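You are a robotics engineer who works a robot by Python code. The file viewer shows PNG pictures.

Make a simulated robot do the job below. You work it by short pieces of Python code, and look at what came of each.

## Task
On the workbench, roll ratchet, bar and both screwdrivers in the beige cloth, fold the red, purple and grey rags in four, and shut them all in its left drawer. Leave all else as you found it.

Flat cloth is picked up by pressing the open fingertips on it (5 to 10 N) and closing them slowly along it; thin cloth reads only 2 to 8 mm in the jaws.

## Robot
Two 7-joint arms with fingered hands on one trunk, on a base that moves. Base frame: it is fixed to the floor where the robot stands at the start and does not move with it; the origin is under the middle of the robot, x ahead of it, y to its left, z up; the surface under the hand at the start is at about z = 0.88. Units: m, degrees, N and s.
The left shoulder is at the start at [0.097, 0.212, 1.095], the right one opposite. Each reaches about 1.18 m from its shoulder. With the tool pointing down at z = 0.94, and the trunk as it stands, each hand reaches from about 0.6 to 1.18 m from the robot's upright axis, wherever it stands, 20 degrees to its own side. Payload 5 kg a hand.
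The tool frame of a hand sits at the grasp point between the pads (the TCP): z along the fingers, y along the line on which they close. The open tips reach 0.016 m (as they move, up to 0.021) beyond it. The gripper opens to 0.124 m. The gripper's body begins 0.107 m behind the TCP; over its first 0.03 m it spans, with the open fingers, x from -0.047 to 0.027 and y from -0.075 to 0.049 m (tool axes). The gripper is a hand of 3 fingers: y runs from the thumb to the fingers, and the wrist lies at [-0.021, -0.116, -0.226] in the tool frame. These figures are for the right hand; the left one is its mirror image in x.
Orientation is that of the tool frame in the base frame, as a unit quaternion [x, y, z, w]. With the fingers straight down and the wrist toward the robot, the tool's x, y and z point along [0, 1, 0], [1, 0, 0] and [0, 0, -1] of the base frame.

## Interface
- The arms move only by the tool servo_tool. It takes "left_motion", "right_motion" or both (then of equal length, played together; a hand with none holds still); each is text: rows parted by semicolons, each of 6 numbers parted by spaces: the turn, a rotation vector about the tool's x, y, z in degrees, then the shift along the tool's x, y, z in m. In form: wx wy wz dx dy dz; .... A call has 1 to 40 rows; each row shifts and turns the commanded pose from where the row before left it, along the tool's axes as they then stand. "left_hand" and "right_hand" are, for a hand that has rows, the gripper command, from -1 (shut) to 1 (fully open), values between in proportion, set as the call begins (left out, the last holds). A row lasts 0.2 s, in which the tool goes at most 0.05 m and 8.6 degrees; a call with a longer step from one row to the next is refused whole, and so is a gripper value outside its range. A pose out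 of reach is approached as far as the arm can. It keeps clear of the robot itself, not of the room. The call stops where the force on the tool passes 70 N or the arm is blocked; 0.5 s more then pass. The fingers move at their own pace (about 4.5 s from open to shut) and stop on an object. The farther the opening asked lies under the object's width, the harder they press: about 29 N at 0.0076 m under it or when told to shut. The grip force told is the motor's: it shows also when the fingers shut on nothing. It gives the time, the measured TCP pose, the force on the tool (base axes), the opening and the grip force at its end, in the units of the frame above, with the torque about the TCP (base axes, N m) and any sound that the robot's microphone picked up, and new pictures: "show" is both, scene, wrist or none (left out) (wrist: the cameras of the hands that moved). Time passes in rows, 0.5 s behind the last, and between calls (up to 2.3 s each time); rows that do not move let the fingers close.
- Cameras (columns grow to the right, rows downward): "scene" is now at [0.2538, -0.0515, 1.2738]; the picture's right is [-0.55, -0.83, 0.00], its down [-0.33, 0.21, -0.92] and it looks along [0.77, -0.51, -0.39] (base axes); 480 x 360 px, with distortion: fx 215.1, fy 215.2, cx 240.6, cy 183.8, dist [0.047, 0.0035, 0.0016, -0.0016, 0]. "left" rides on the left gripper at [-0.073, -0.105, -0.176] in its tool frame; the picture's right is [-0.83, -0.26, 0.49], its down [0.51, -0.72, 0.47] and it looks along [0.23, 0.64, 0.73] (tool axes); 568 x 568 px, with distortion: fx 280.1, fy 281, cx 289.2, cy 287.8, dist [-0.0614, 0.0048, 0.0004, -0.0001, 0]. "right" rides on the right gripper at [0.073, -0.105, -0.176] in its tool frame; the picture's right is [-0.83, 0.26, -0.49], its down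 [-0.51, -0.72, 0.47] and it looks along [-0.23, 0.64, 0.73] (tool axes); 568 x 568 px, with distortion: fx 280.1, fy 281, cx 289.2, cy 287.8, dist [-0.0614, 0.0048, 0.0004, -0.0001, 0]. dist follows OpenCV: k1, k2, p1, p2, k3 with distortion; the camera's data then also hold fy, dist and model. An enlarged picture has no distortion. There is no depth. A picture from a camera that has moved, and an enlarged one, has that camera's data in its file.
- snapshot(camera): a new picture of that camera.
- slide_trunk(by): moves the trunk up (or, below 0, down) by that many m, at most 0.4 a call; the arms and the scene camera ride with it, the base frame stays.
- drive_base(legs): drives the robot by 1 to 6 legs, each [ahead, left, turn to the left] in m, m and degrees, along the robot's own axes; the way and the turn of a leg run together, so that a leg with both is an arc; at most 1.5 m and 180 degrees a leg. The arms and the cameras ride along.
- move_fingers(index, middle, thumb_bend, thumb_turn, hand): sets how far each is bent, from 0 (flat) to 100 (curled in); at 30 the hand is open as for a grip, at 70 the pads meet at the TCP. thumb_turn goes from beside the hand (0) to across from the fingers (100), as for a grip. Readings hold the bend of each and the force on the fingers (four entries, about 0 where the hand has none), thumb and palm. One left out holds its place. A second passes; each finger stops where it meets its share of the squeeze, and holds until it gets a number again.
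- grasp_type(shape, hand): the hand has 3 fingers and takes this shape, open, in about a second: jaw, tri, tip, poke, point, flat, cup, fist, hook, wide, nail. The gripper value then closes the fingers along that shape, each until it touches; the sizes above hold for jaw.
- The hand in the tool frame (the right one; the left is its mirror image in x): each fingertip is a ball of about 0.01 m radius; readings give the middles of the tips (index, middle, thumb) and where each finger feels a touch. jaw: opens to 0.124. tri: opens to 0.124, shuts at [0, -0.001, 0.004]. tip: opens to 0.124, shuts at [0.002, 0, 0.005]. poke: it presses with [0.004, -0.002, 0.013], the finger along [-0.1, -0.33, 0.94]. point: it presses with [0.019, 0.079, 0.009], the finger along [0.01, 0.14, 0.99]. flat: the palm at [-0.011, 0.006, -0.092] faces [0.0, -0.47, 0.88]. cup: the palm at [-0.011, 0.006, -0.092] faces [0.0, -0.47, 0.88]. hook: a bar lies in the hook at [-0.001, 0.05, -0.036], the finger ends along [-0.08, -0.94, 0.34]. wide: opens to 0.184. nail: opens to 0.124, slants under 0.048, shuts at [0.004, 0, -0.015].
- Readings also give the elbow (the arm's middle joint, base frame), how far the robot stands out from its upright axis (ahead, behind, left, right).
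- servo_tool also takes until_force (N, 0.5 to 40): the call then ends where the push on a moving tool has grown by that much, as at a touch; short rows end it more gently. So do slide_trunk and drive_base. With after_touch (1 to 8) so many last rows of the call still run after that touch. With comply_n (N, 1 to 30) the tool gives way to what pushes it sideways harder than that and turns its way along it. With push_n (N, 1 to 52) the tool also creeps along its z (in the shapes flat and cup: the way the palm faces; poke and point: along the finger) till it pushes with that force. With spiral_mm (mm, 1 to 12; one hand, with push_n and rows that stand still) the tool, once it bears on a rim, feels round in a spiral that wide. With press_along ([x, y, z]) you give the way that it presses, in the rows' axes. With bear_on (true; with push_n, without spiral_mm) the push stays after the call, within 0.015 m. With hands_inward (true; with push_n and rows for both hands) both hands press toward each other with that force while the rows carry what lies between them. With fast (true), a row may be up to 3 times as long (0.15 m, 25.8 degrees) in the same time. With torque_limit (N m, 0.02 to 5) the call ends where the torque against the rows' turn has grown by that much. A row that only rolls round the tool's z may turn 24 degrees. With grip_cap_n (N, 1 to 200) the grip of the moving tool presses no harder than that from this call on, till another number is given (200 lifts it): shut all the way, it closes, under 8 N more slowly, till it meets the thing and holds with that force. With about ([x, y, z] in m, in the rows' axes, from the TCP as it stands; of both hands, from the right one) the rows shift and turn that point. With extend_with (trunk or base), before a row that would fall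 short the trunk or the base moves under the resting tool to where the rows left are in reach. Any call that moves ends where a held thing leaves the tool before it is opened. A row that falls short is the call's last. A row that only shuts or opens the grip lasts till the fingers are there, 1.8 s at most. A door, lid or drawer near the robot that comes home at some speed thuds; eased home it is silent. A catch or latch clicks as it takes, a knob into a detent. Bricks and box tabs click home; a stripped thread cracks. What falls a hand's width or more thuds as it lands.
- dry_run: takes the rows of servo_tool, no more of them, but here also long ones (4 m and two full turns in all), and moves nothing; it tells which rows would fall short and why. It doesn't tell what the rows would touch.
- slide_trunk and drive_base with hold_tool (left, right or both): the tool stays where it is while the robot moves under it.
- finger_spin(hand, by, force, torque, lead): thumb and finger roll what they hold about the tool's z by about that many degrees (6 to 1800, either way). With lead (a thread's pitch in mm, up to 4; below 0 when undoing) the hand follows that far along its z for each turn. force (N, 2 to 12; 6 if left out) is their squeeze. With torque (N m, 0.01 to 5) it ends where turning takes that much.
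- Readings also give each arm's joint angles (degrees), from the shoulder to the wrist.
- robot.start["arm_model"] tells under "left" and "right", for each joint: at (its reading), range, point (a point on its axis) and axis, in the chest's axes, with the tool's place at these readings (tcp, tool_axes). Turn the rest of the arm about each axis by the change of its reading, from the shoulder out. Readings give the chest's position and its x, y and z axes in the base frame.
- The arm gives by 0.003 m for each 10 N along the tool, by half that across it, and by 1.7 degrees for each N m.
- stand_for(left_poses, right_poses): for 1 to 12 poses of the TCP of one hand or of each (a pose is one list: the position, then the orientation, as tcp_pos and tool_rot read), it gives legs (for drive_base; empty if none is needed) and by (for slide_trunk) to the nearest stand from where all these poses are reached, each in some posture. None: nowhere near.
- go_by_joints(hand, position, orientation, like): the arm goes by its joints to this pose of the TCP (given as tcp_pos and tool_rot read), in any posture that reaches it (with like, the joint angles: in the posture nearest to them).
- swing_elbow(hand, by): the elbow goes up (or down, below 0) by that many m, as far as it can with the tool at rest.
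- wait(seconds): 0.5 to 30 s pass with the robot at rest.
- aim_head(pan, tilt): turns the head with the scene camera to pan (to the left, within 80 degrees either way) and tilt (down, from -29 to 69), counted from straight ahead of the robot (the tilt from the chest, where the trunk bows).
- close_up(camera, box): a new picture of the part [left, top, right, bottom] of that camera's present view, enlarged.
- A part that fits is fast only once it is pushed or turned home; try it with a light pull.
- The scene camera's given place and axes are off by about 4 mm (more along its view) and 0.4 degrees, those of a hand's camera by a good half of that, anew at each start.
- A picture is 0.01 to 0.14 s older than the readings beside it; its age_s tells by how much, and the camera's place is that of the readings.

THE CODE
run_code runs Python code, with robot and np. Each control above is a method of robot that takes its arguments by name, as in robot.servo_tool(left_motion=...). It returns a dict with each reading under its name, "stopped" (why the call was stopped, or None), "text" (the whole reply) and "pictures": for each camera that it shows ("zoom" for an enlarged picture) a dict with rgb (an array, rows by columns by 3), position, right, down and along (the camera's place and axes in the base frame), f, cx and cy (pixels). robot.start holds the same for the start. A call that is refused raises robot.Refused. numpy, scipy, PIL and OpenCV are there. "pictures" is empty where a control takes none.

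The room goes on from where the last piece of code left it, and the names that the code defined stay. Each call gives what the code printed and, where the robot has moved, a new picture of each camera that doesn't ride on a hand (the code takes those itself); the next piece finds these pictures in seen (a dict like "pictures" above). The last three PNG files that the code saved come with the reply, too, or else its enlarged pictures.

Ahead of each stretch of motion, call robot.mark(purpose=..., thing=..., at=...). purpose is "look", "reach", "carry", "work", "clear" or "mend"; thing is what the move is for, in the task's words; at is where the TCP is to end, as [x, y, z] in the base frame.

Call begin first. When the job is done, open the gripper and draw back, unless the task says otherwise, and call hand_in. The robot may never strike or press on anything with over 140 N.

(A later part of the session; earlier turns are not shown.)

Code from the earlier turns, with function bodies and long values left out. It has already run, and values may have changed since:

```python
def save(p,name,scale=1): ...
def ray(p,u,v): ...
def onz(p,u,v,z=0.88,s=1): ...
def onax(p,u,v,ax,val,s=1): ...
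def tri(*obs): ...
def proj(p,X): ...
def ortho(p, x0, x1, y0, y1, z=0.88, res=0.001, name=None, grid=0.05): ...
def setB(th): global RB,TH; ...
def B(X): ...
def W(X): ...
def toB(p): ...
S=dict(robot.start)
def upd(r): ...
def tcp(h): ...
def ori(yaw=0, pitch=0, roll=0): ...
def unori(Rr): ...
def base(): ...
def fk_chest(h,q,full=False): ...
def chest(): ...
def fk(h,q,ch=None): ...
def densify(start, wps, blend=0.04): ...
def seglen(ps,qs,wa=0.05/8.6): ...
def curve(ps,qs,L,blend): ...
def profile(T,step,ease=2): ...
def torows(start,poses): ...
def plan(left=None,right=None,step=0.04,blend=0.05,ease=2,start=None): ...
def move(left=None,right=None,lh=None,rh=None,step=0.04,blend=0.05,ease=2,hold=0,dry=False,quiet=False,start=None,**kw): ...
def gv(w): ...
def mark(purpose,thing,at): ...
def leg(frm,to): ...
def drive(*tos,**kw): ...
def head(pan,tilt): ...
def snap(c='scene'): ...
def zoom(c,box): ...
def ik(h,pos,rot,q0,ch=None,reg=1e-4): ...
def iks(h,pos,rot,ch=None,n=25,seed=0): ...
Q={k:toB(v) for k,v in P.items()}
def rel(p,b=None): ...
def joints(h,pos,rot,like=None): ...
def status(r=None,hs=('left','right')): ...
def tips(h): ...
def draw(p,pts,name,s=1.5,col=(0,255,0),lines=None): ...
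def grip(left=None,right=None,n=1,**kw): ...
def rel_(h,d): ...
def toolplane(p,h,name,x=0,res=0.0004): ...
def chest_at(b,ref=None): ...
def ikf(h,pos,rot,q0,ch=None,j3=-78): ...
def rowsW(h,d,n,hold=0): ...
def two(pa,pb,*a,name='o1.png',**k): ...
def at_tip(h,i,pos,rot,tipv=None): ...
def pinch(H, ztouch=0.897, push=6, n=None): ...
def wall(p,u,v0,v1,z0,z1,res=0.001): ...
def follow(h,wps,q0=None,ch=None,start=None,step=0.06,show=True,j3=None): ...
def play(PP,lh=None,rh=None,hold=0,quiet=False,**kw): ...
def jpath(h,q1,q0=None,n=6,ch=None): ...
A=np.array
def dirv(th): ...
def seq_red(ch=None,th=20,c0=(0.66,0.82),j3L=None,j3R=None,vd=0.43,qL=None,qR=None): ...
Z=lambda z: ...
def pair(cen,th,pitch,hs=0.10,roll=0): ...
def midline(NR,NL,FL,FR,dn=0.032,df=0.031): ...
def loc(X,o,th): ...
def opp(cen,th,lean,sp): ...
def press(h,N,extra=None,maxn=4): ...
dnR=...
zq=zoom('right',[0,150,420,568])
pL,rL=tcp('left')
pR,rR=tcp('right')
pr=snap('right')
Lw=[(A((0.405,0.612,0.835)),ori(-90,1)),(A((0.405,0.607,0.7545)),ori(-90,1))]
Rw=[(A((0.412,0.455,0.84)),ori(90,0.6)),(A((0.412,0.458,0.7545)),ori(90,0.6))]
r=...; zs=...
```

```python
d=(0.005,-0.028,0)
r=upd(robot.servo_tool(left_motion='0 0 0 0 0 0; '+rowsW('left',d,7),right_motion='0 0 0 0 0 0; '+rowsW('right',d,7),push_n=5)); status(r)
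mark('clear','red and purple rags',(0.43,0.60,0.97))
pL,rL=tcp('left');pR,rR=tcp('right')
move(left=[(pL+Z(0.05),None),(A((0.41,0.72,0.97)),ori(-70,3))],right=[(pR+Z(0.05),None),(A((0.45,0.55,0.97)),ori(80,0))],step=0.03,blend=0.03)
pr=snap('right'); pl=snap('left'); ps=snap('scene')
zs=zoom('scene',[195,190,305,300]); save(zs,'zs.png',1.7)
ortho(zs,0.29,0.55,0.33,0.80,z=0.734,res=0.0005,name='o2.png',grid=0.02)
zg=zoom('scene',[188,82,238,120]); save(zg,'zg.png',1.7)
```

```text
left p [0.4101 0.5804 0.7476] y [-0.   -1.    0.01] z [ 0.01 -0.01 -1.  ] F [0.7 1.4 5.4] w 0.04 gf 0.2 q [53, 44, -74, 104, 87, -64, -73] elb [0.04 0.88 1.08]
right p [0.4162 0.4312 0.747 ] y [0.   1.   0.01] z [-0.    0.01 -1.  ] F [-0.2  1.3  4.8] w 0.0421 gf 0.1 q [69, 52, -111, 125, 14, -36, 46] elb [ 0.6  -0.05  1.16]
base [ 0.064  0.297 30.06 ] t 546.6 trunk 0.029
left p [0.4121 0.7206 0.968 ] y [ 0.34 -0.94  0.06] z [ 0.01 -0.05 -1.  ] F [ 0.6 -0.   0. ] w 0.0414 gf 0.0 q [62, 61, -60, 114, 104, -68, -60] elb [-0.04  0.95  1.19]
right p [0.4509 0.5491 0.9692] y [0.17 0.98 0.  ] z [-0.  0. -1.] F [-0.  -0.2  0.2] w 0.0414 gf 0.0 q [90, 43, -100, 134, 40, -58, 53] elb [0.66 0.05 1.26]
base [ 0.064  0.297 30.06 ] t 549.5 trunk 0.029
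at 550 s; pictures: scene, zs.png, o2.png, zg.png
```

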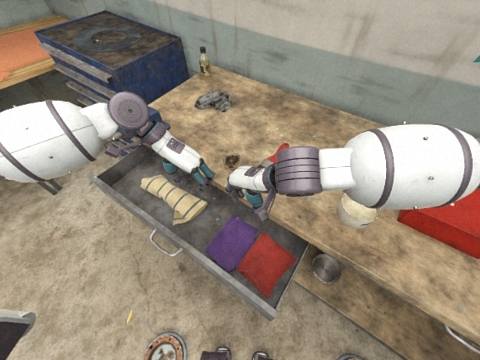

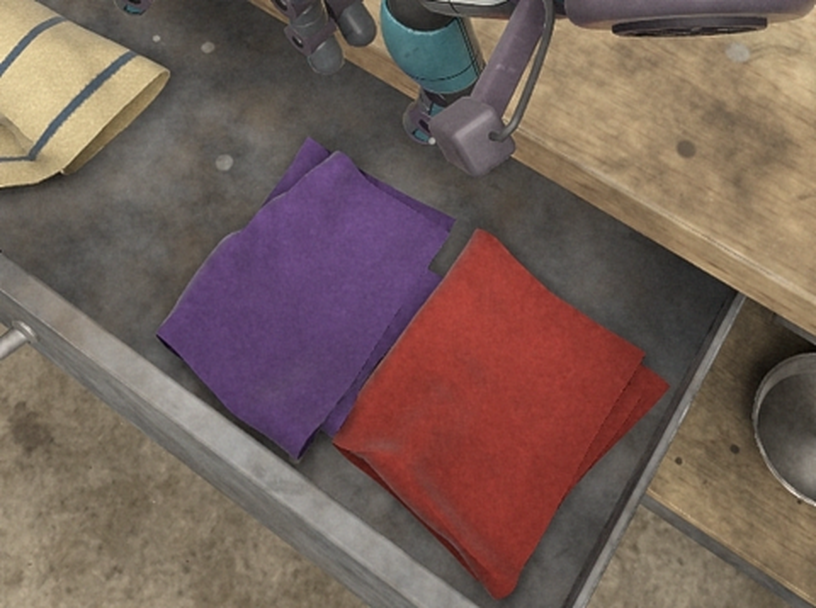

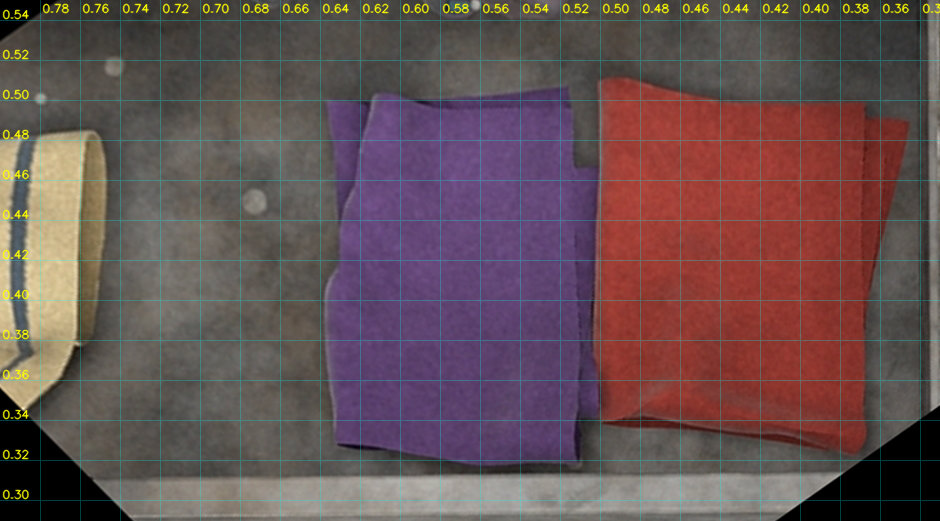

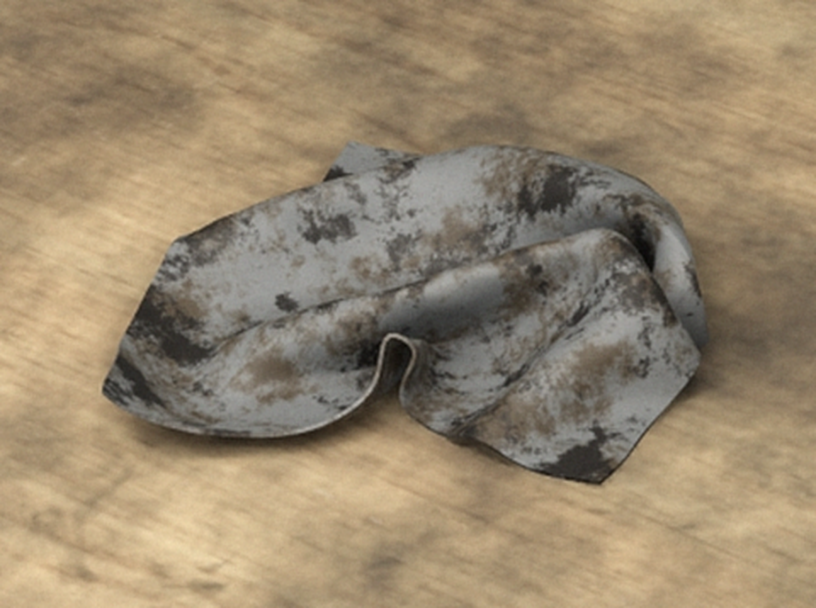

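```python
g=Q['grey_zl']
for nm,a,b in [('C1',(577,333),(602,483)),('C2',(353,665),(102,394)),('C3',(101,222),(352,141)),('kink left',(166,425),(174,240)),('pleat top',(400,380),(397,336)),('pleat foot R',(420,408),(420,422)),('right kink',(488,182),(701,358))]:
    print(nm,tri((g,*a,1.3),(zg,*b,1.7)))
ortho(g,0.76,1.04,0.88,1.18,z=0.895,res=0.00035,name='og.png',grid=0.02)
```

```text
C1 (array([0.8528, 0.9377, 0.8798]), [0.004, 0.004])
C2 (array([0.7808, 1.0626, 0.9013]), [0.0035, 0.0035])
C3 (array([0.9466, 1.1125, 0.8813]), [0.0051, 0.0051])
kink left (array([0.8636, 1.1092, 0.8907]), [0.0024, 0.0024])
pleat top (array([0.8498, 1.0069, 0.9038]), [0.0021, 0.0021])
pleat foot R (array([0.8488, 1.0061, 0.8753]), [0.006, 0.006])
right kink (array([0.9053, 0.9406, 0.8909]), [0.0043, 0.0043])
at 550 s; pictures: og.png
```

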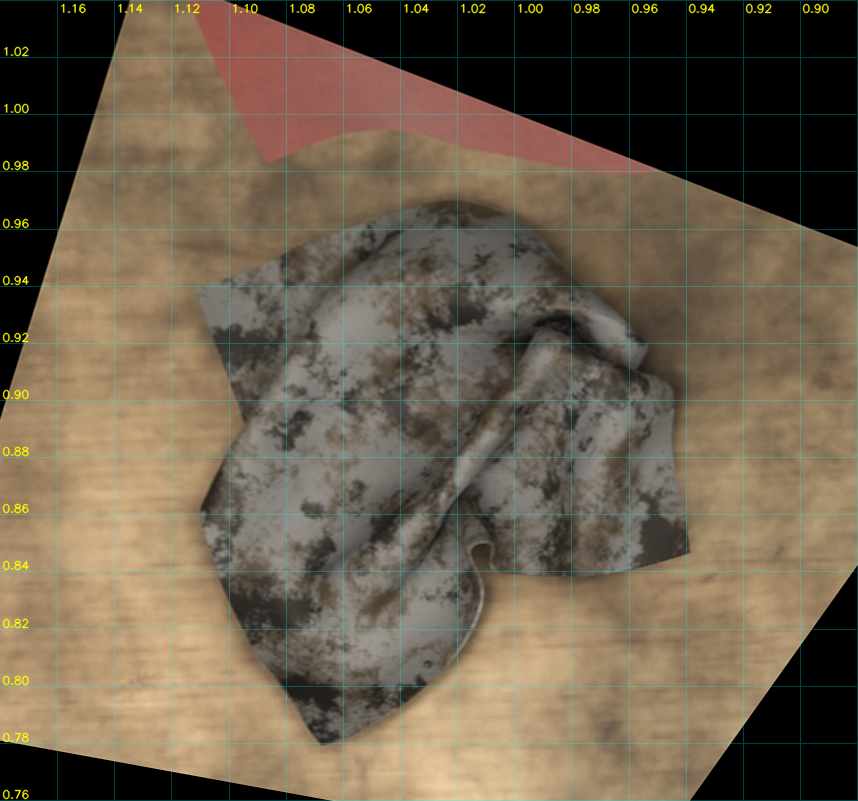

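```python
def seq_grey(ch):
    th=15;f=dirv(th);l=dirv(th+90);c=A((0.73,0.84,0))
    for h,sg in(('left',1),('right',-1)):
        p0=A((0.805,1.062,0.9)) if sg>0 else A((0.872,0.962,0.9)); y0=-8 if sg>0 else 45
        w=[(p0+A((-0.08,-0.05,0.12)),ori(y0,5)),(p0,ori(y0,1)),
           (c+f*0.10+l*sg*0.11+Z(1.24),ori(th-sg*20,35)),(c+f*0.2+l*sg*0.11+Z(1.21),ori(th-sg*20,40)),(c-f*0.15+l*sg*0.11+Z(0.905),ori(th-sg*35,5)),
           (c+l*sg*0.10+Z(0.9),ori(th,1)),(c+f*0.05+l*sg*0.10+Z(1.08),ori(th,30)),(c-f*0.15+l*sg*0.10+Z(0.908),ori(th,35)),
           (c-f*0.08-f*sg*0.05+Z(0.9),ori(th-sg*90,1)),(A((0.50-sg*0.05,0.72,1.03)),ori(-sg*90,sg*10)),
           (A((0.404-sg*0.05,0.62,0.87)),ori(-sg*90,sg*43)),(A((0.404-sg*0.05,0.73,0.765)),ori(-sg*90,sg*22))]
        follow(h,w,ch=ch,j3=-85 if sg>0 else -108)
seq_grey(chest_at((0.148,0.362,28)))
```

```text
left [0.725 1.012 1.02 ] err 0.0 q [ 90.  56. -85.  86.  89. -42.  -9.] elb [0.15 1.03 1.29] wr [0.59 1.05 1.23]
left [0.805 1.062 0.9  ] err 0.0 q [ 85.  39. -85.  56. 100. -42. -29.] elb [0.28 0.98 1.23] wr [0.69 1.1  1.12]
left [0.798 0.972 1.24 ] err 0.0 q [100.  59. -85.  95.  81. -21.   8.] elb [0.13 1.04 1.34] wr [0.58 1.01 1.36]
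left [0.895 0.998 1.21 ] err 0.0 q [ 97.  48. -85.  78. 100. -13. -15.] elb [0.22 1.02 1.32] wr [0.66 1.04 1.31]
left [0.557 0.907 0.905] err 0.0 q [ 75.  70. -85. 109.  83. -31. -14.] elb [0.02 1.03 1.26] wr [0.44 0.97 1.12]
left [0.704 0.937 0.9  ] err 0.0 q [ 80.  53. -85.  97.  48. -47.  44.] elb [0.16 1.02 1.23] wr [0.58 0.93 1.12]
left [0.752 0.95  1.08 ] err 0.0 q [ 86.  60. -85. 108.  18. -38.  70.] elb [0.12 1.03 1.28] wr [0.54 0.92 1.22]
left [0.559 0.898 0.908] err 0.0 q [ 58.  73. -85. 121. -35. -40. 107.] elb [-0.02  1.01  1.23] wr [0.34 0.86 1.03]
left [0.604 0.806 0.9  ] err 0.0 q [ 80.  52. -85.  95. 111. -61. -72.] elb [0.17 1.01 1.23] wr [0.59 0.93 1.12]
left [0.45 0.72 1.03] err 0.0 q [ 86.  67. -85. 121. 124. -67. -76.] elb [0.06 1.04 1.29] wr [0.47 0.87 1.23]
left [0.354 0.62  0.87 ] err 0.0 q [  55.   65.  -85.  111.  147.  -62. -116.] elb [0.02 1.01 1.18] wr [0.38 0.86 0.96]
left [0.354 0.73  0.765] err 0.0 q [  55.   65.  -85.  103.  129.  -60. -111.] elb [0.02 1.01 1.18] wr [0.38 0.92 0.93]
right [0.792 0.912 1.02 ] err 0.0 q [ 106.    9. -108.   78.   55.  -51.   70.] elb [0.72 0.38 1.36] wr [0.71 0.8  1.23]
right [0.872 0.962 0.9  ] err 0.0 q [  94.   -4. -108.   41.   69.  -40.   45.] elb [0.65 0.47 1.26] wr [0.8  0.86 1.12]
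right [0.855 0.76  1.24 ] err 0.0 q [ 119.   32. -108.  109.   23.  -65.   97.] elb [0.74 0.19 1.45] wr [0.68 0.61 1.36]
right [0.952 0.786 1.21 ] err 0.0 q [ 113.   30. -108.   96.   13.  -55.   98.] elb [0.75 0.2  1.41] wr [0.77 0.63 1.31]
right [0.614 0.695 0.905] err 0.0 q [  91.   30. -108.  119.   24.  -67.   87.] elb [0.74 0.2  1.25] wr [0.54 0.58 1.12]
right [0.756 0.743 0.9  ] err 0.0 q [  96.   20. -108.   97.   40.  -76.  104.] elb [0.74 0.29 1.28] wr [0.65 0.69 1.12]
right [0.804 0.756 1.08 ] err 0.0 q [ 105.   21. -108.  107.   21.  -92.  109.] elb [0.74 0.28 1.35] wr [0.6  0.68 1.22]
right [0.611 0.705 0.908] err 0.0 q [  75.   16. -107.  114.  -11. -114.  109.] elb [0.68 0.3  1.12] wr [0.4  0.63 1.03]
right [0.701 0.832 0.9  ] err 0.0 q [  96.   17. -108.   80.  101.  -33.  -22.] elb [0.73 0.31 1.28] wr [0.75 0.72 1.12]
right [0.55 0.72 1.03] err 0.0 q [ 111.   24. -108.  116.   73.  -51.   37.] elb [0.75 0.26 1.4 ] wr [0.57 0.65 1.27]
right [0.454 0.62  0.87 ] err 0.0 q [  91.   13. -108.  110.   75.  -80.   38.] elb [0.72 0.34 1.24] wr [0.48 0.69 1.11]
right [0.454 0.73  0.765] err 0.0 q [  81.   11. -108.  100.   54.  -61.   38.] elb [0.69 0.34 1.16] wr [0.48 0.71 1.02]
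at 550 s; pictures: none, as the robot has not moved
```

```python
p=snap('scene'); save(p,'s.png',2)
print(base(), tcp('left'), tcp('right'))
```

```text
[ 0.0639  0.2972 30.06  ] (array([0.4121, 0.7206, 0.968 ]), Rotation.from_matrix(array([[ 0.94  ,  0.3407,  0.0147],
                            [ 0.341 , -0.9385, -0.054 ],
                            [-0.0046,  0.0558, -0.9984]]))) (array([0.4509, 0.5491, 0.9692]), Rotation.from_matrix(array([[-0.9847,  0.1743, -0.0001],
                            [ 0.1743,  0.9847,  0.002 ],
                            [ 0.0004,  0.002 , -1.    ]])))
at 550 s; pictures: s.png
```

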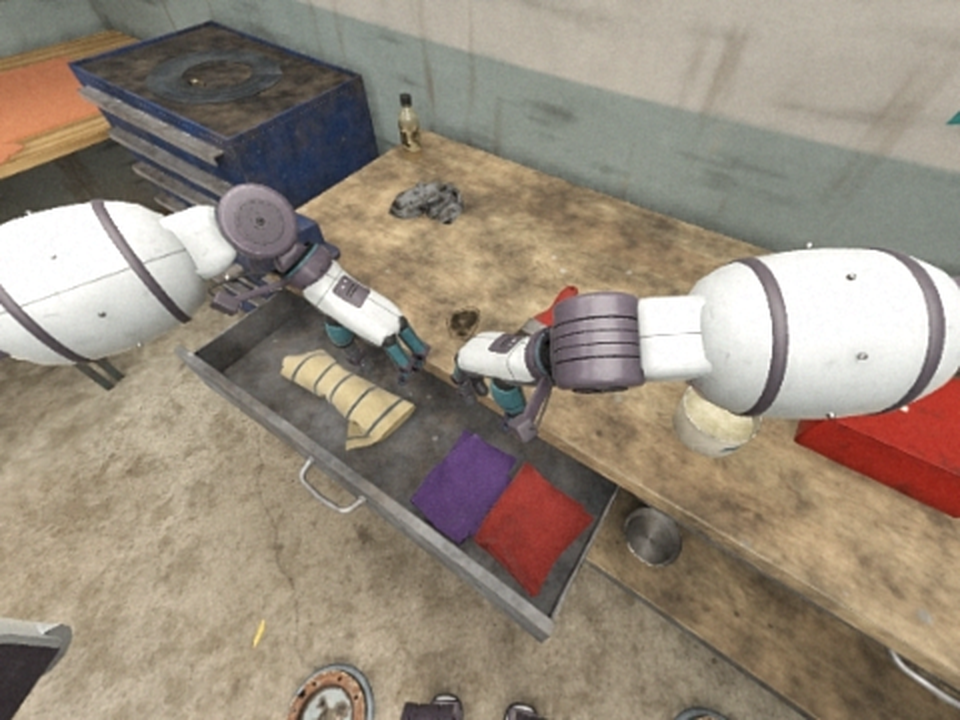

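```python
z=zoom('scene',[180,75,250,128]); save(z,'z.png',2)
ortho(Q['grey_zl'],0.72,1.02,0.88,1.18,z=0.89,res=0.0004,name='o.png')
save(Q['grey_zl'],'zl.png',1.5)
print(Q.keys()); print(S['text'])
```

```text
dict_keys(['s0', 's1', 'z1', 's2', 's3', 'z2', 's4', 'z3', 'z4', 's5', 's6', 'z5', 'z6', 'z7', 'z8', 'z9', 's7', 'a0', 'a1', 'a2', 'a2z', 'a2l', 'b0', 'b1', 'b2', 'b3', 'b4', 'c0', 'c1', 'c2', 'c3', 'c4', 'c5', 'c6', 'c7', 'd0', 'd1', 'd2', 'd3', 'e0', 'e1', 'e2', 'e3', 'f0', 'f1', 'f2', 'f3', 'f4', 'f5', 'g0', 'g1', 'g2', 'g3', 'g4', 'g5', 'g6', 'h0', 'h1', 'h2', 'h3', 'h4', 'h5', 'h6', 'h7', 'h8', 'h9', 'h10', 'i0', 'i1', 'i2', 'i3', 'i4', 'i5', 'i6', 'i7', 'i8', 'i9', 'i10', 'j0', 'j1', 'j2', 'j3', 'j4', 'j5', 'j6', 'j7', 'j8', 'j9', 'k0', 'k1', 'k2', 'k3', 'k4', 'k5', 'k6', 'k7', 'k8', 'k9', 'k10', 'l0', 'l1', 'l2', 'l3', 'l4', 'l5', 'm0', 'm1', 'm2', 'm3', 'm4', 'm5', 'm6', 'm7', 'm8', 'n0', 'n1', 'n2', 'n3', 'n4', 'n5', 'n6', 'n7', 'n8', 'n9', 'n10', 'o0', 'o1', 'o2', 'o3', 'o4', 'o5', 'o6', 'o7', 'o8', 'o9', 'o10', 'p0', 'p1', 'p2', 'p3', 'p4', 'p5', 'p6', 'p7', 'ps_rail', 'pr_rail', 'pl_rail', 'zr', 'zp', 'grey_l', 'grey_r', 'grey_zl'])
clock: 0.0
left_tcp_pos: [0.8536, -0.0076, 1.0845]
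left_tool_rot: [0.706, 0.708, 0.0, 0.003]
left_force: [0.0, 0.0, 0.0]
left_wrist_torque: [0.0, 0.0, 0.0]
left_gripper_width: 0.1238
left_finger_force: 0.1
left_shape: jaw
left_bend: [30.0, 30.0, 30.0, 97.0]
left_finger forces: [0.1, 0.1, 0.1, 0.0, 0.0, 0.0]
left_fingertips: [[-0.0085, 0.071, 0.0045], [0.0164, 0.0718, 0.0056], [-0.0005, -0.0719, 0.0022]]
left_joint angles: [126.3, 22.7, -64.1, 89.8, 56.3, -98.0, 57.1]
left_elbow: [0.5511, 0.3659, 1.1149]
right_tcp_pos: [0.5406, -0.5931, 1.0476]
right_tool_rot: [0.706, 0.708, 0.0, 0.004]
right_force: [0.0, 0.0, 0.0]
right_wrist_torque: [0.0, 0.0, 0.0]
right_gripper_width: 0.1238
right_finger_force: 0.0
right_shape: jaw
right_bend: [30.0, 30.0, 30.0, 97.0]
right_finger forces: [0.0, 0.0, 0.0, 0.0, 0.0, 0.0]
right_fingertips: [[0.0088, 0.071, 0.004], [-0.0155, 0.0719, 0.0054], [0.0002, -0.0714, 0.0011]]
right_joint angles: [50.7, 142.3, -36.2, 116.2, -32.1, 26.0, 160.1]
right_elbow: [0.0311, -0.5211, 1.455]
trunk travel left (down, up): [-0.284, 0.28]
robot x, y, heading: [-0.0011, -0.0016, 0.2]
stands out: [0.95, 0.3, 0.46, 0.69]
chest position: [0.0812, -0.0001, 1.1064]
chest axes: [[0.8117, 0.0002, -0.5841], [-0.0002, 1.0, 0.0], [0.5841, 0.0001, 0.8117]]
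head pan, tilt: [-33.4, 22.9]
at 550 s; pictures: z.png, o.png, zl.png
```

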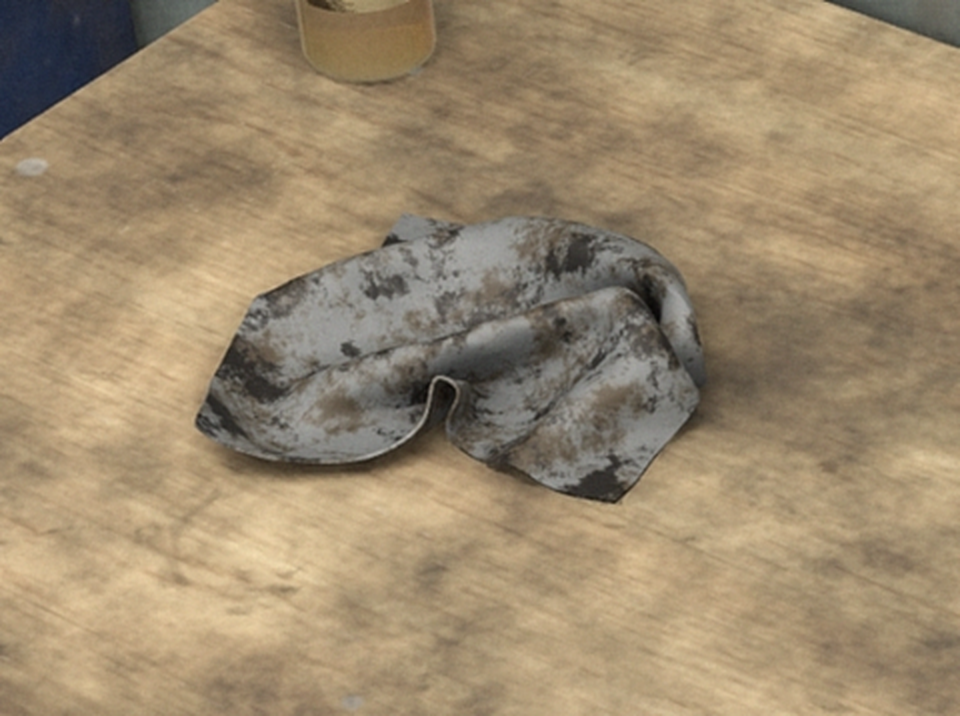

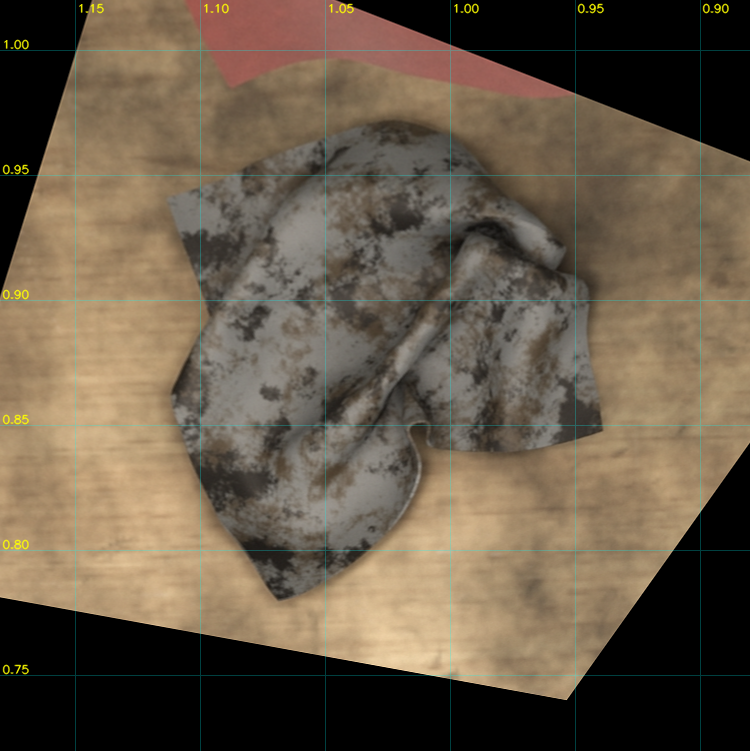

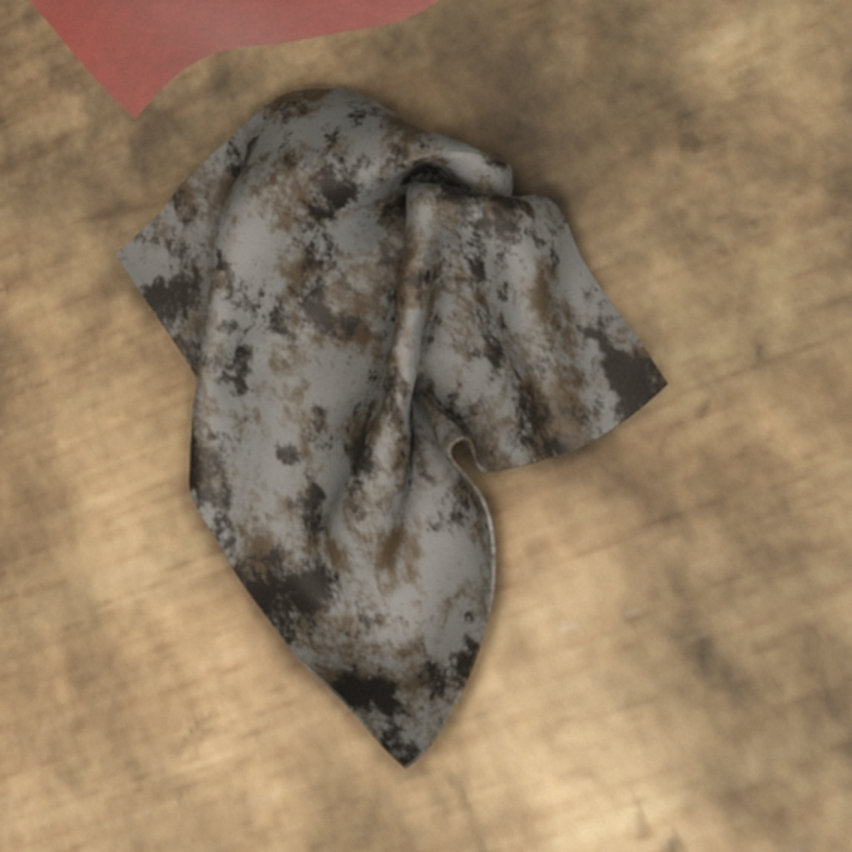

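```python
p=snap('scene')
print(p['position'],chest())
b=base();f=dirv(b[2]);l=dirv(b[2]+90)
for x,y in((435,703),(520,708),(405,715),(537,718)):
    for z in(0.3,0.45,0.6,0.7,0.8,1.0):
        X=onz(p,x,y,z,2);d=X-A((b[0],b[1],0));print((x,y),z,round(d@f,3),round(d@l,3))
z=zoom('scene',[150,300,330,360]); save(z,'z.png',2)
```

```text
[0.1835 0.3722 1.5066] (array([0.0736, 0.3012, 1.3561]), array([[ 0.8415, -0.5011,  0.202 ],
       [ 0.4873,  0.8654,  0.1167],
       [-0.2333,  0.0002,  0.9724]]))
(435, 703) 0.3 0.112 0.104
(435, 703) 0.45 0.115 0.091
(435, 703) 0.6 0.119 0.079
(435, 703) 0.7 0.122 0.071
(435, 703) 0.8 0.124 0.063
(435, 703) 1.0 0.129 0.046
(520, 708) 0.3 0.12 -0.081
(520, 708) 0.45 0.122 -0.07
(520, 708) 0.6 0.125 -0.059
(520, 708) 0.7 0.127 -0.052
(520, 708) 0.8 0.129 -0.045
(520, 708) 1.0 0.132 -0.031
(405, 715) 0.3 0.088 0.164
(405, 715) 0.45 0.094 0.145
(405, 715) 0.6 0.101 0.125
(405, 715) 0.7 0.105 0.112
(405, 715) 0.8 0.11 0.098
(405, 715) 1.0 0.119 0.072
(537, 718) 0.3 0.107 -0.117
(537, 718) 0.45 0.111 -0.102
(537, 718) 0.6 0.116 -0.087
(537, 718) 0.7 0.118 -0.077
(537, 718) 0.8 0.121 -0.067
(537, 718) 1.0 0.127 -0.046
at 550 s; pictures: z.png
```

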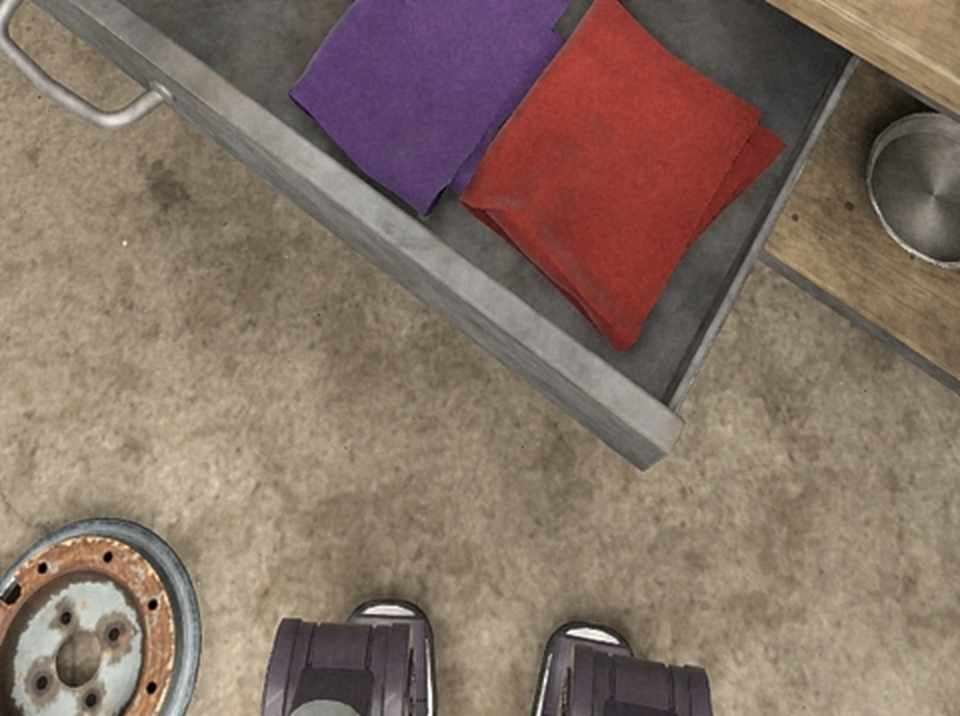

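```python
pl=snap('left');pr=snap('right');save(pl,'l.png',1.5);save(pr,'r.png',1.5)
for k in Q:
    q=Q[k]
    if isinstance(q,dict) and 'position' in q and q['rgb'].shape[0]==360 and q['position'][2]>1.15 and q['position'][0]<0.35: print(k,np.round(q['position'],2),end='; ')
```

```text
s0 [0.26 0.01 1.27]; s1 [0.24 0.1  1.27]; s2 [0.18 0.14 1.28]; s3 [ 0.22 -0.03  1.27]; s4 [0.17 0.14 1.29]; s5 [0.25 0.09 1.3 ]; s6 [0.24 0.07 1.23]; s7 [0.19 0.1  1.21]; a0 [0.08 0.07 1.49]; a1 [0.13 0.08 1.54]; a2 [0.13 0.08 1.54]; b0 [0.31 0.43 1.53]; b4 [0.29 0.46 1.53]; d0 [0.29 0.46 1.53]; e0 [ 0.16 -0.13  1.53]; e2 [ 0.08 -0.19  1.5 ]; e3 [ 0.16 -0.11  1.53]; g0 [0.29 0.44 1.52]; m0 [0.26 0.43 1.5 ]; m6 [0.26 0.43 1.5 ]; ps_rail [0.3  0.44 1.57];
at 550 s; pictures: l.png, r.png
```

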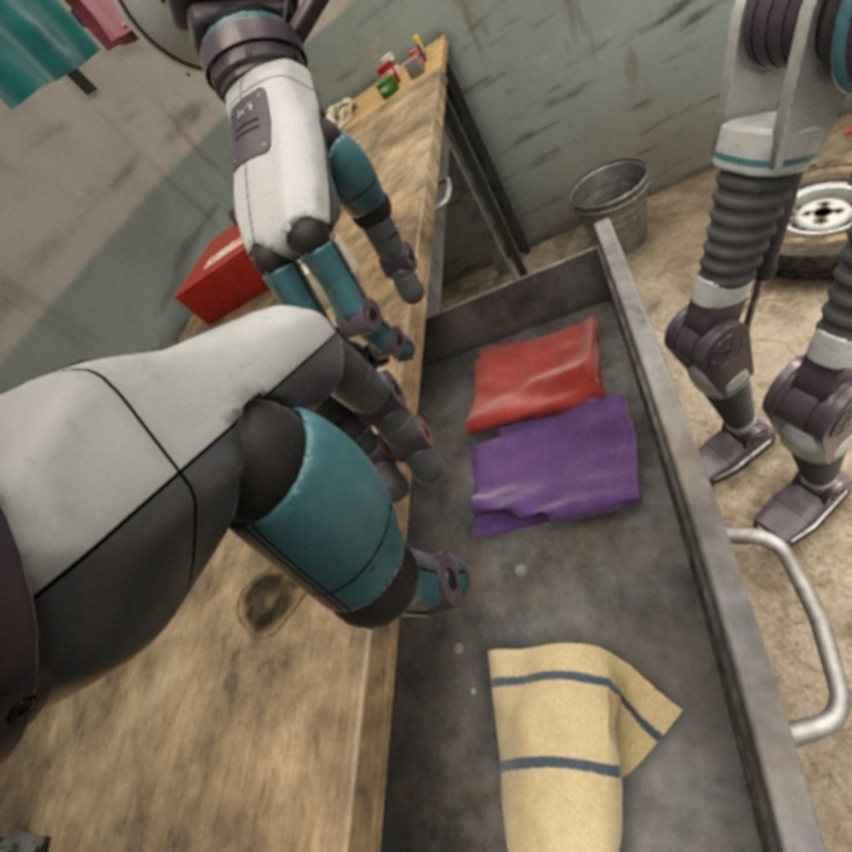

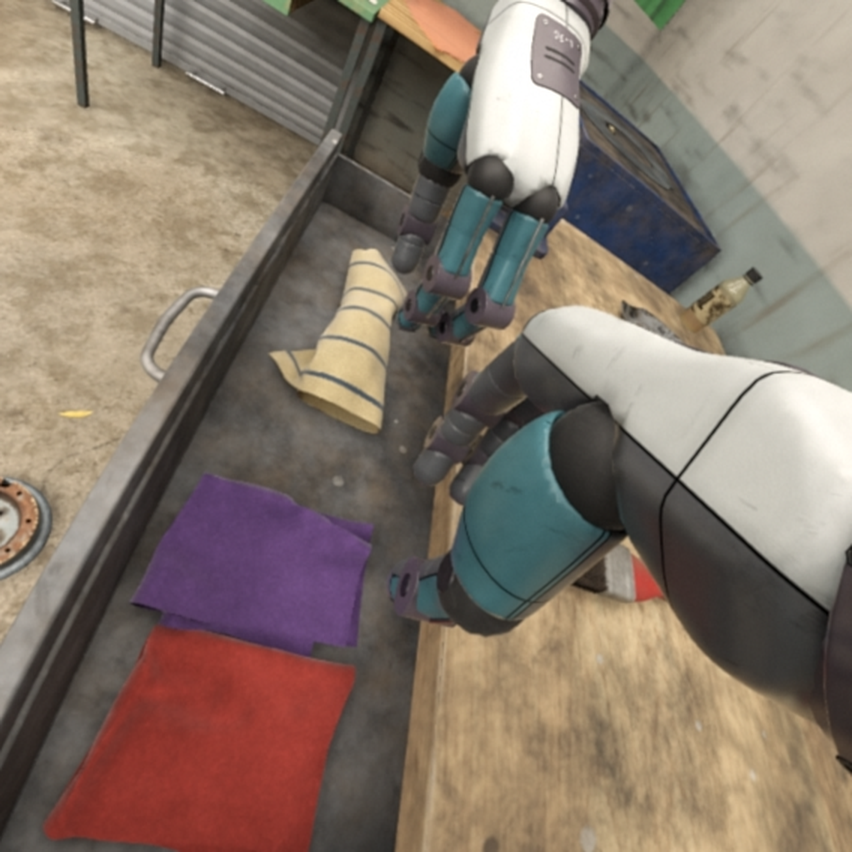

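```python
mark('reach','grey rag',(0.872,0.962,0.90))
drive([0.148,0.362,28])
th=14;f=dirv(th);l=dirv(th+90);c=A((0.72,0.84,0))
for h,sg in(('left',1),('right',-1)):
    p0=A((0.805,1.062,0.9)) if sg>0 else A((0.872,0.962,0.9)); y0=-8 if sg>0 else 45
    w=[(p0+Z(0.05),ori(y0,1)),(p0,ori(y0,1)),
       (c-f*0.14+l*sg*0.105+Z(1.23),ori(th-sg*40,15)),(c-f*0.06+l*sg*0.105+Z(1.18),ori(th-sg*40,10)),(c+f*0.11+l*sg*0.105+Z(1.04),ori(th-sg*40,5)),(c-f*0.055+l*sg*0.105+Z(0.905),ori(th-sg*40,5)),
       (c-f*sg*0.05+Z(0.9),ori(th-sg*90,1)),(A((0.50-sg*0.05,0.72,1.03)),ori(-sg*90,sg*10)),
       (A((0.404-sg*0.05,0.62,0.87)),ori(-sg*90,sg*43)),(A((0.404-sg*0.05,0.73,0.765)),ori(-sg*90,sg*22))]
    follow(h,w)
print([ (j['range']) for j in robot.start['arm_model']['left']['joints']] if 'joints' in robot.start['arm_model']['left'] else robot.start['arm_model']['left'])
print([ (j['range']) for j in robot.start['arm_model']['right']['joints']] if 'joints' in robot.start['arm_model']['right'] else '')
```

```text
left p [0.5105 0.7732 0.968 ] y [ 0.31 -0.95  0.06] z [ 0.01 -0.05 -1.  ] F [ 0.5 -0.2  0.1] w 0.0414 gf 0.1 q [62, 61, -60, 114, 104, -68, -60] elb [0.06 1.01 1.19]
right p [0.5431 0.6003 0.9693] y [0.21 0.98 0.  ] z [-0.  0. -1.] F [-0.4  0.6  0.2] w 0.0414 gf 0.0 q [90, 43, -100, 134, 40, -58, 53] elb [0.74 0.09 1.26]
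base [ 0.152  0.361 27.96 ] t 551.4 trunk 0.029
left [0.805 1.062 0.95 ] err 0.0 q [ 77.  38. -60.  59.  81. -55. -26.] elb [0.27 0.97 1.19] wr [0.69 1.1  1.17]
left [0.805 1.062 0.9  ] err 0.0 q [ 74.  36. -60.  55.  82. -51. -29.] elb [0.27 0.96 1.17] wr [0.69 1.1  1.12]
left [0.559 0.908 1.23 ] err 0.0 q [ 84.  76. -60. 114. 108. -53. -21.] elb [-0.02  1.03  1.32] wr [0.42 1.   1.42]
left [0.636 0.927 1.18 ] err 0.0 q [ 83.  65. -60. 103. 100. -58. -21.] elb [0.08 1.04 1.29] wr [0.51 1.01 1.38]
left [0.801 0.968 1.04 ] err 0.0 q [ 80.  41. -60.  72.  91. -61. -34.] elb [0.25 0.99 1.21] wr [0.69 1.05 1.25]
left [0.641 0.929 0.905] err 0.0 q [ 61.  57. -60.  95.  88. -47. -30.] elb [0.09 1.01 1.17] wr [0.53 1.01 1.12]
left [0.671 0.828 0.9  ] err 0.0 q [ 67.  41. -60.  82.  99. -78. -74.] elb [0.22 0.97 1.14] wr [0.66 0.95 1.12]
left [0.45 0.72 1.03] err 0.0 q [ 65.  64. -60. 121. 117. -75. -71.] elb [0.05 1.02 1.22] wr [0.47 0.87 1.23]
left [0.354 0.62  0.87 ] err 0.0 q [  35.   62.  -60.  111.  137.  -68. -107.] elb [-0.02  0.97  1.12] wr [0.38 0.86 0.96]
left [0.354 0.73  0.765] err 0.0 q [  36.   62.  -60.  103.  119.  -68. -105.] elb [-0.02  0.98  1.13] wr [0.38 0.92 0.93]
right [0.872 0.962 0.95 ] err 0.0 q [  95.   -2. -100.   46.   64.  -46.   45.] elb [0.67 0.45 1.27] wr [0.8  0.86 1.17]
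right [0.872 0.962 0.9  ] err 0.0 q [  91.   -4. -101.   41.   63.  -43.   43.] elb [0.65 0.46 1.24] wr [0.8  0.86 1.12]
right [0.61  0.704 1.23 ] err 0.0 q [ 123.   33. -100.  131.   50.  -67.   85.] elb [0.73 0.17 1.49] wr [0.53 0.55 1.42]
right [0.687 0.724 1.18 ] err 0.0 q [ 116.   34. -101.  120.   53.  -61.   73.] elb [0.75 0.17 1.44] wr [0.61 0.59 1.38]
right [0.852 0.765 1.04 ] err 0.0 q [ 103.   30. -101.   91.   57.  -48.   51.] elb [0.75 0.21 1.34] wr [0.79 0.64 1.25]
right [0.692 0.725 0.905] err 0.0 q [  88.   31. -101.  109.   30.  -57.   72.] elb [0.74 0.19 1.23] wr [0.63 0.6  1.12]
right [0.769 0.852 0.9  ] err 0.0 q [  92.   15. -100.   67.  106.  -40.  -35.] elb [0.72 0.33 1.25] wr [0.82 0.74 1.12]
right [0.55 0.72 1.03] err 0.0 q [ 104.   25. -100.  116.   71.  -57.   34.] elb [0.75 0.25 1.35] wr [0.57 0.65 1.27]
right [0.454 0.62  0.87 ] err 0.0 q [  84.   15. -101.  110.   70.  -87.   36.] elb [0.71 0.32 1.19] wr [0.48 0.69 1.11]
right [0.454 0.73  0.765] err 0.0 q [  74.   12. -101.  100.   50.  -67.   33.] elb [0.67 0.32 1.12] wr [0.48 0.71 1.02]
{'at': [126.33, 22.66, -64.14, 89.75, 56.26, -97.99, 57.08], 'range': [[-66.0, 170.0], [-23.0, 147.0], [-147.0, 147.0], [2.0, 144.0], [-164.0, 164.0], [-115.0, 115.0], [-172.0, 172.0]], 'point': [[0.02, 0.1279, 0.0], [0.02, 0.2117, 0.0], [0.1267, 0.267, 0.0785], [0.3764, 0.3662, 0.2816], [0.4065, 0.263, 0.3801], [0.4137, 0.0142, 0.548], [0.4663, 0.014, 0.5319]], 'axis': [[0.0, -1.0, 0.0], [-0.5925, 0.0, 0.8056], [-0.7434, -0.3852, -0.5468], [0.6685, -0.4025, -0.6254], [-0.024, 0.8288, -0.5591], [-0.2468, -0.5469, -0.8], [-0.956, 0.0023, 0.2933]], 'slides': [False, False, False, False, False, False, False], 'tcp': [0.6398, -0.0079, 0.4335], 'tool_axes': [[0.001, 1.0, -0.0045], [0.8096, 0.0018, 0.587], [0.587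, -0.0042, -0.8096]]}
at 551 s; pictures: scene
```

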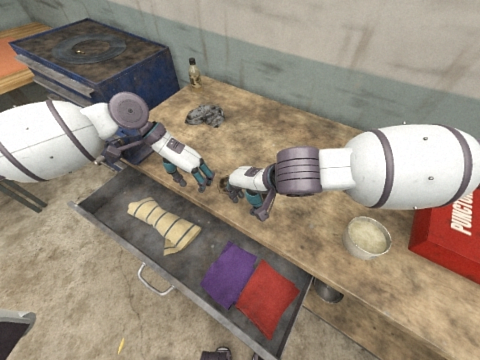

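```python
pl=snap('left');draw(pl,[B(S['right_elbow']),(0.853,0.25,1.405),(0.853,0.09,1.405),(0.84,0.256,1.25)],'l.png',1.5)
z=zoom('scene',[170,92,240,144]);Q['q0']=z
draw(z,[(0.850,0.938,0.884),(0.780,1.065,0.901),(0.943,1.112,0.884)],'z.png',2)
print(B(S['right_elbow']), fk('right',np.array(S['right_joint angles']),None)[2].round(3))
```

```text
[0.736  0.0908 1.2611] [[0.235 0.262 1.351]
 [0.274 0.188 1.351]
 [0.41  0.149 1.328]
 [0.735 0.09  1.261]
 [0.693 0.227 1.231]
 [0.54  0.482 1.194]
 [0.547 0.515 1.15 ]]
at 551 s; pictures: l.png, z.png
```

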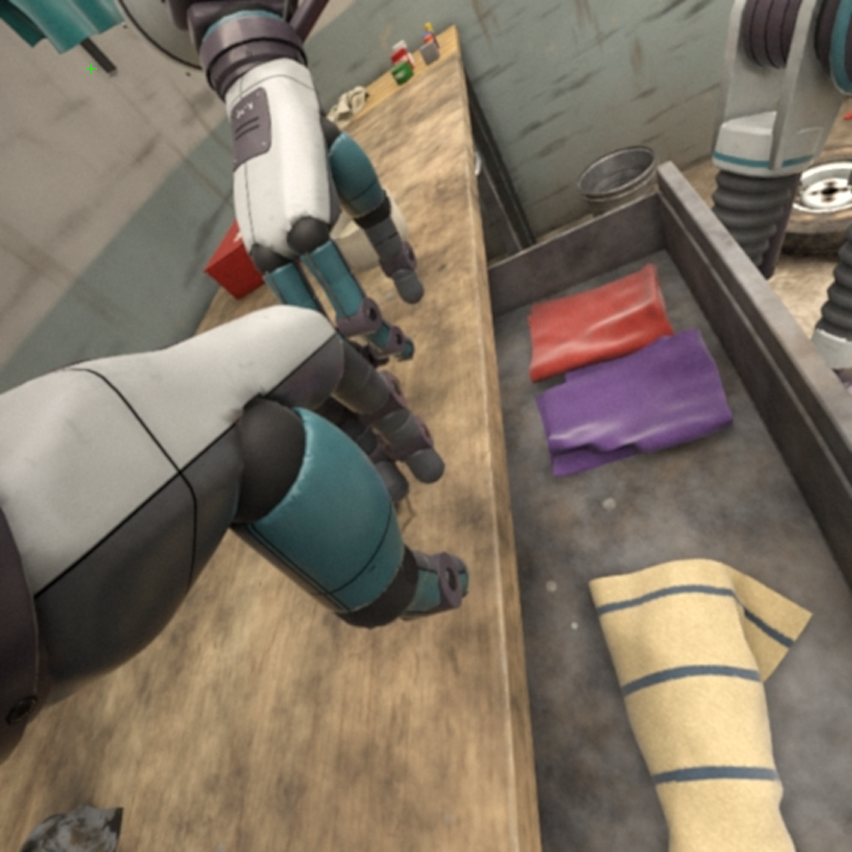

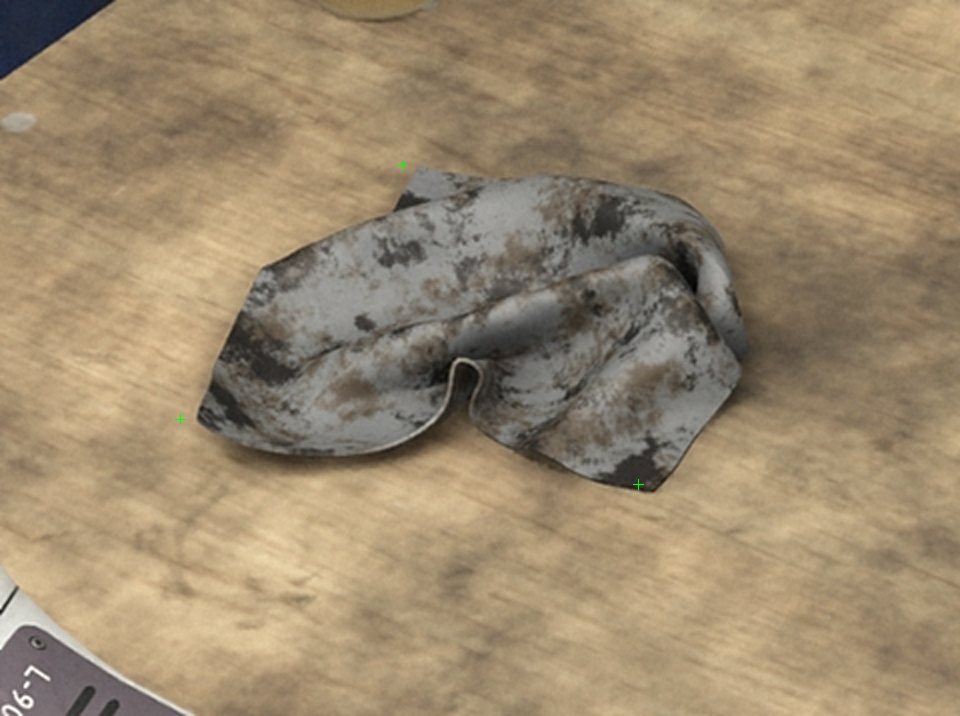

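```python
mark('reach','grey rag',(0.872,0.960,0.90))
L=[((0.68,0.96,1.0),ori(-35,2)),((0.797,1.062,0.965),ori(-8,0.8))]
Rr=[((0.74,0.80,1.0),ori(58,0)),((0.872,0.960,0.965),ori(45,0.4))]
move(left=L,right=Rr,dry=True)
r=move(left=L,right=Rr)
pl=snap('left');pr=snap('right');Q['q1']=pl;Q['q2']=pr
pts=[(0.850,0.938,0.884),(0.780,1.065,0.901)]
def zoomat(c,X,half=70):
    p=snap(c);x,y=proj(p,[X])[0];H,Wd=p['rgb'].shape[:2];hy=half*H/Wd
    x=min(max(x,half),Wd-half);y=min(max(y,hy),H-hy)
    return zoom(c,[x-half,y-hy,x+half,y+hy])
zl=zoomat('left',(0.82,1.04,0.89),110);zr=zoomat('right',(0.86,0.99,0.89),110);Q['q3']=zl;Q['q4']=zr
draw(zl,pts,'l.png',1.5);draw(zr,pts,'r.png',1.5)
```

```text
15 rows: every row is in reach
left fingertips at the last pose, as now bent (base frame): [[1.064, 0.809, 0.961], [1.074, 0.831, 0.961], [1.009, 0.839, 0.961]]
right fingertips at the last pose, as now bent (base frame): [[1.109, 0.734, 0.96], [1.12, 0.712, 0.96], [1.059, 0.694, 0.961]]
left p [0.7968 1.0623 0.9652] y [ 0.99 -0.14  0.01] z [ 0.01  0.   -1.  ] F [ 0.9  0.2 -0.1] w 0.0414 gf 0.0 q [77, 40, -60, 62, 81, -56, -24] elb [0.26 0.98 1.2 ]
right p [0.8725 0.9599 0.9646] y [0.71 0.7  0.  ] z [ 0.  0. -1.] F [0.  0.  0.6] w 0.0414 gf 0.0 q [92, -1, -91, 47, 59, -51, 42] elb [0.67 0.45 1.26]
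base [ 0.152  0.361 27.96 ] t 555.0 trunk 0.029
at 555 s; pictures: scene, l.png, r.png
```

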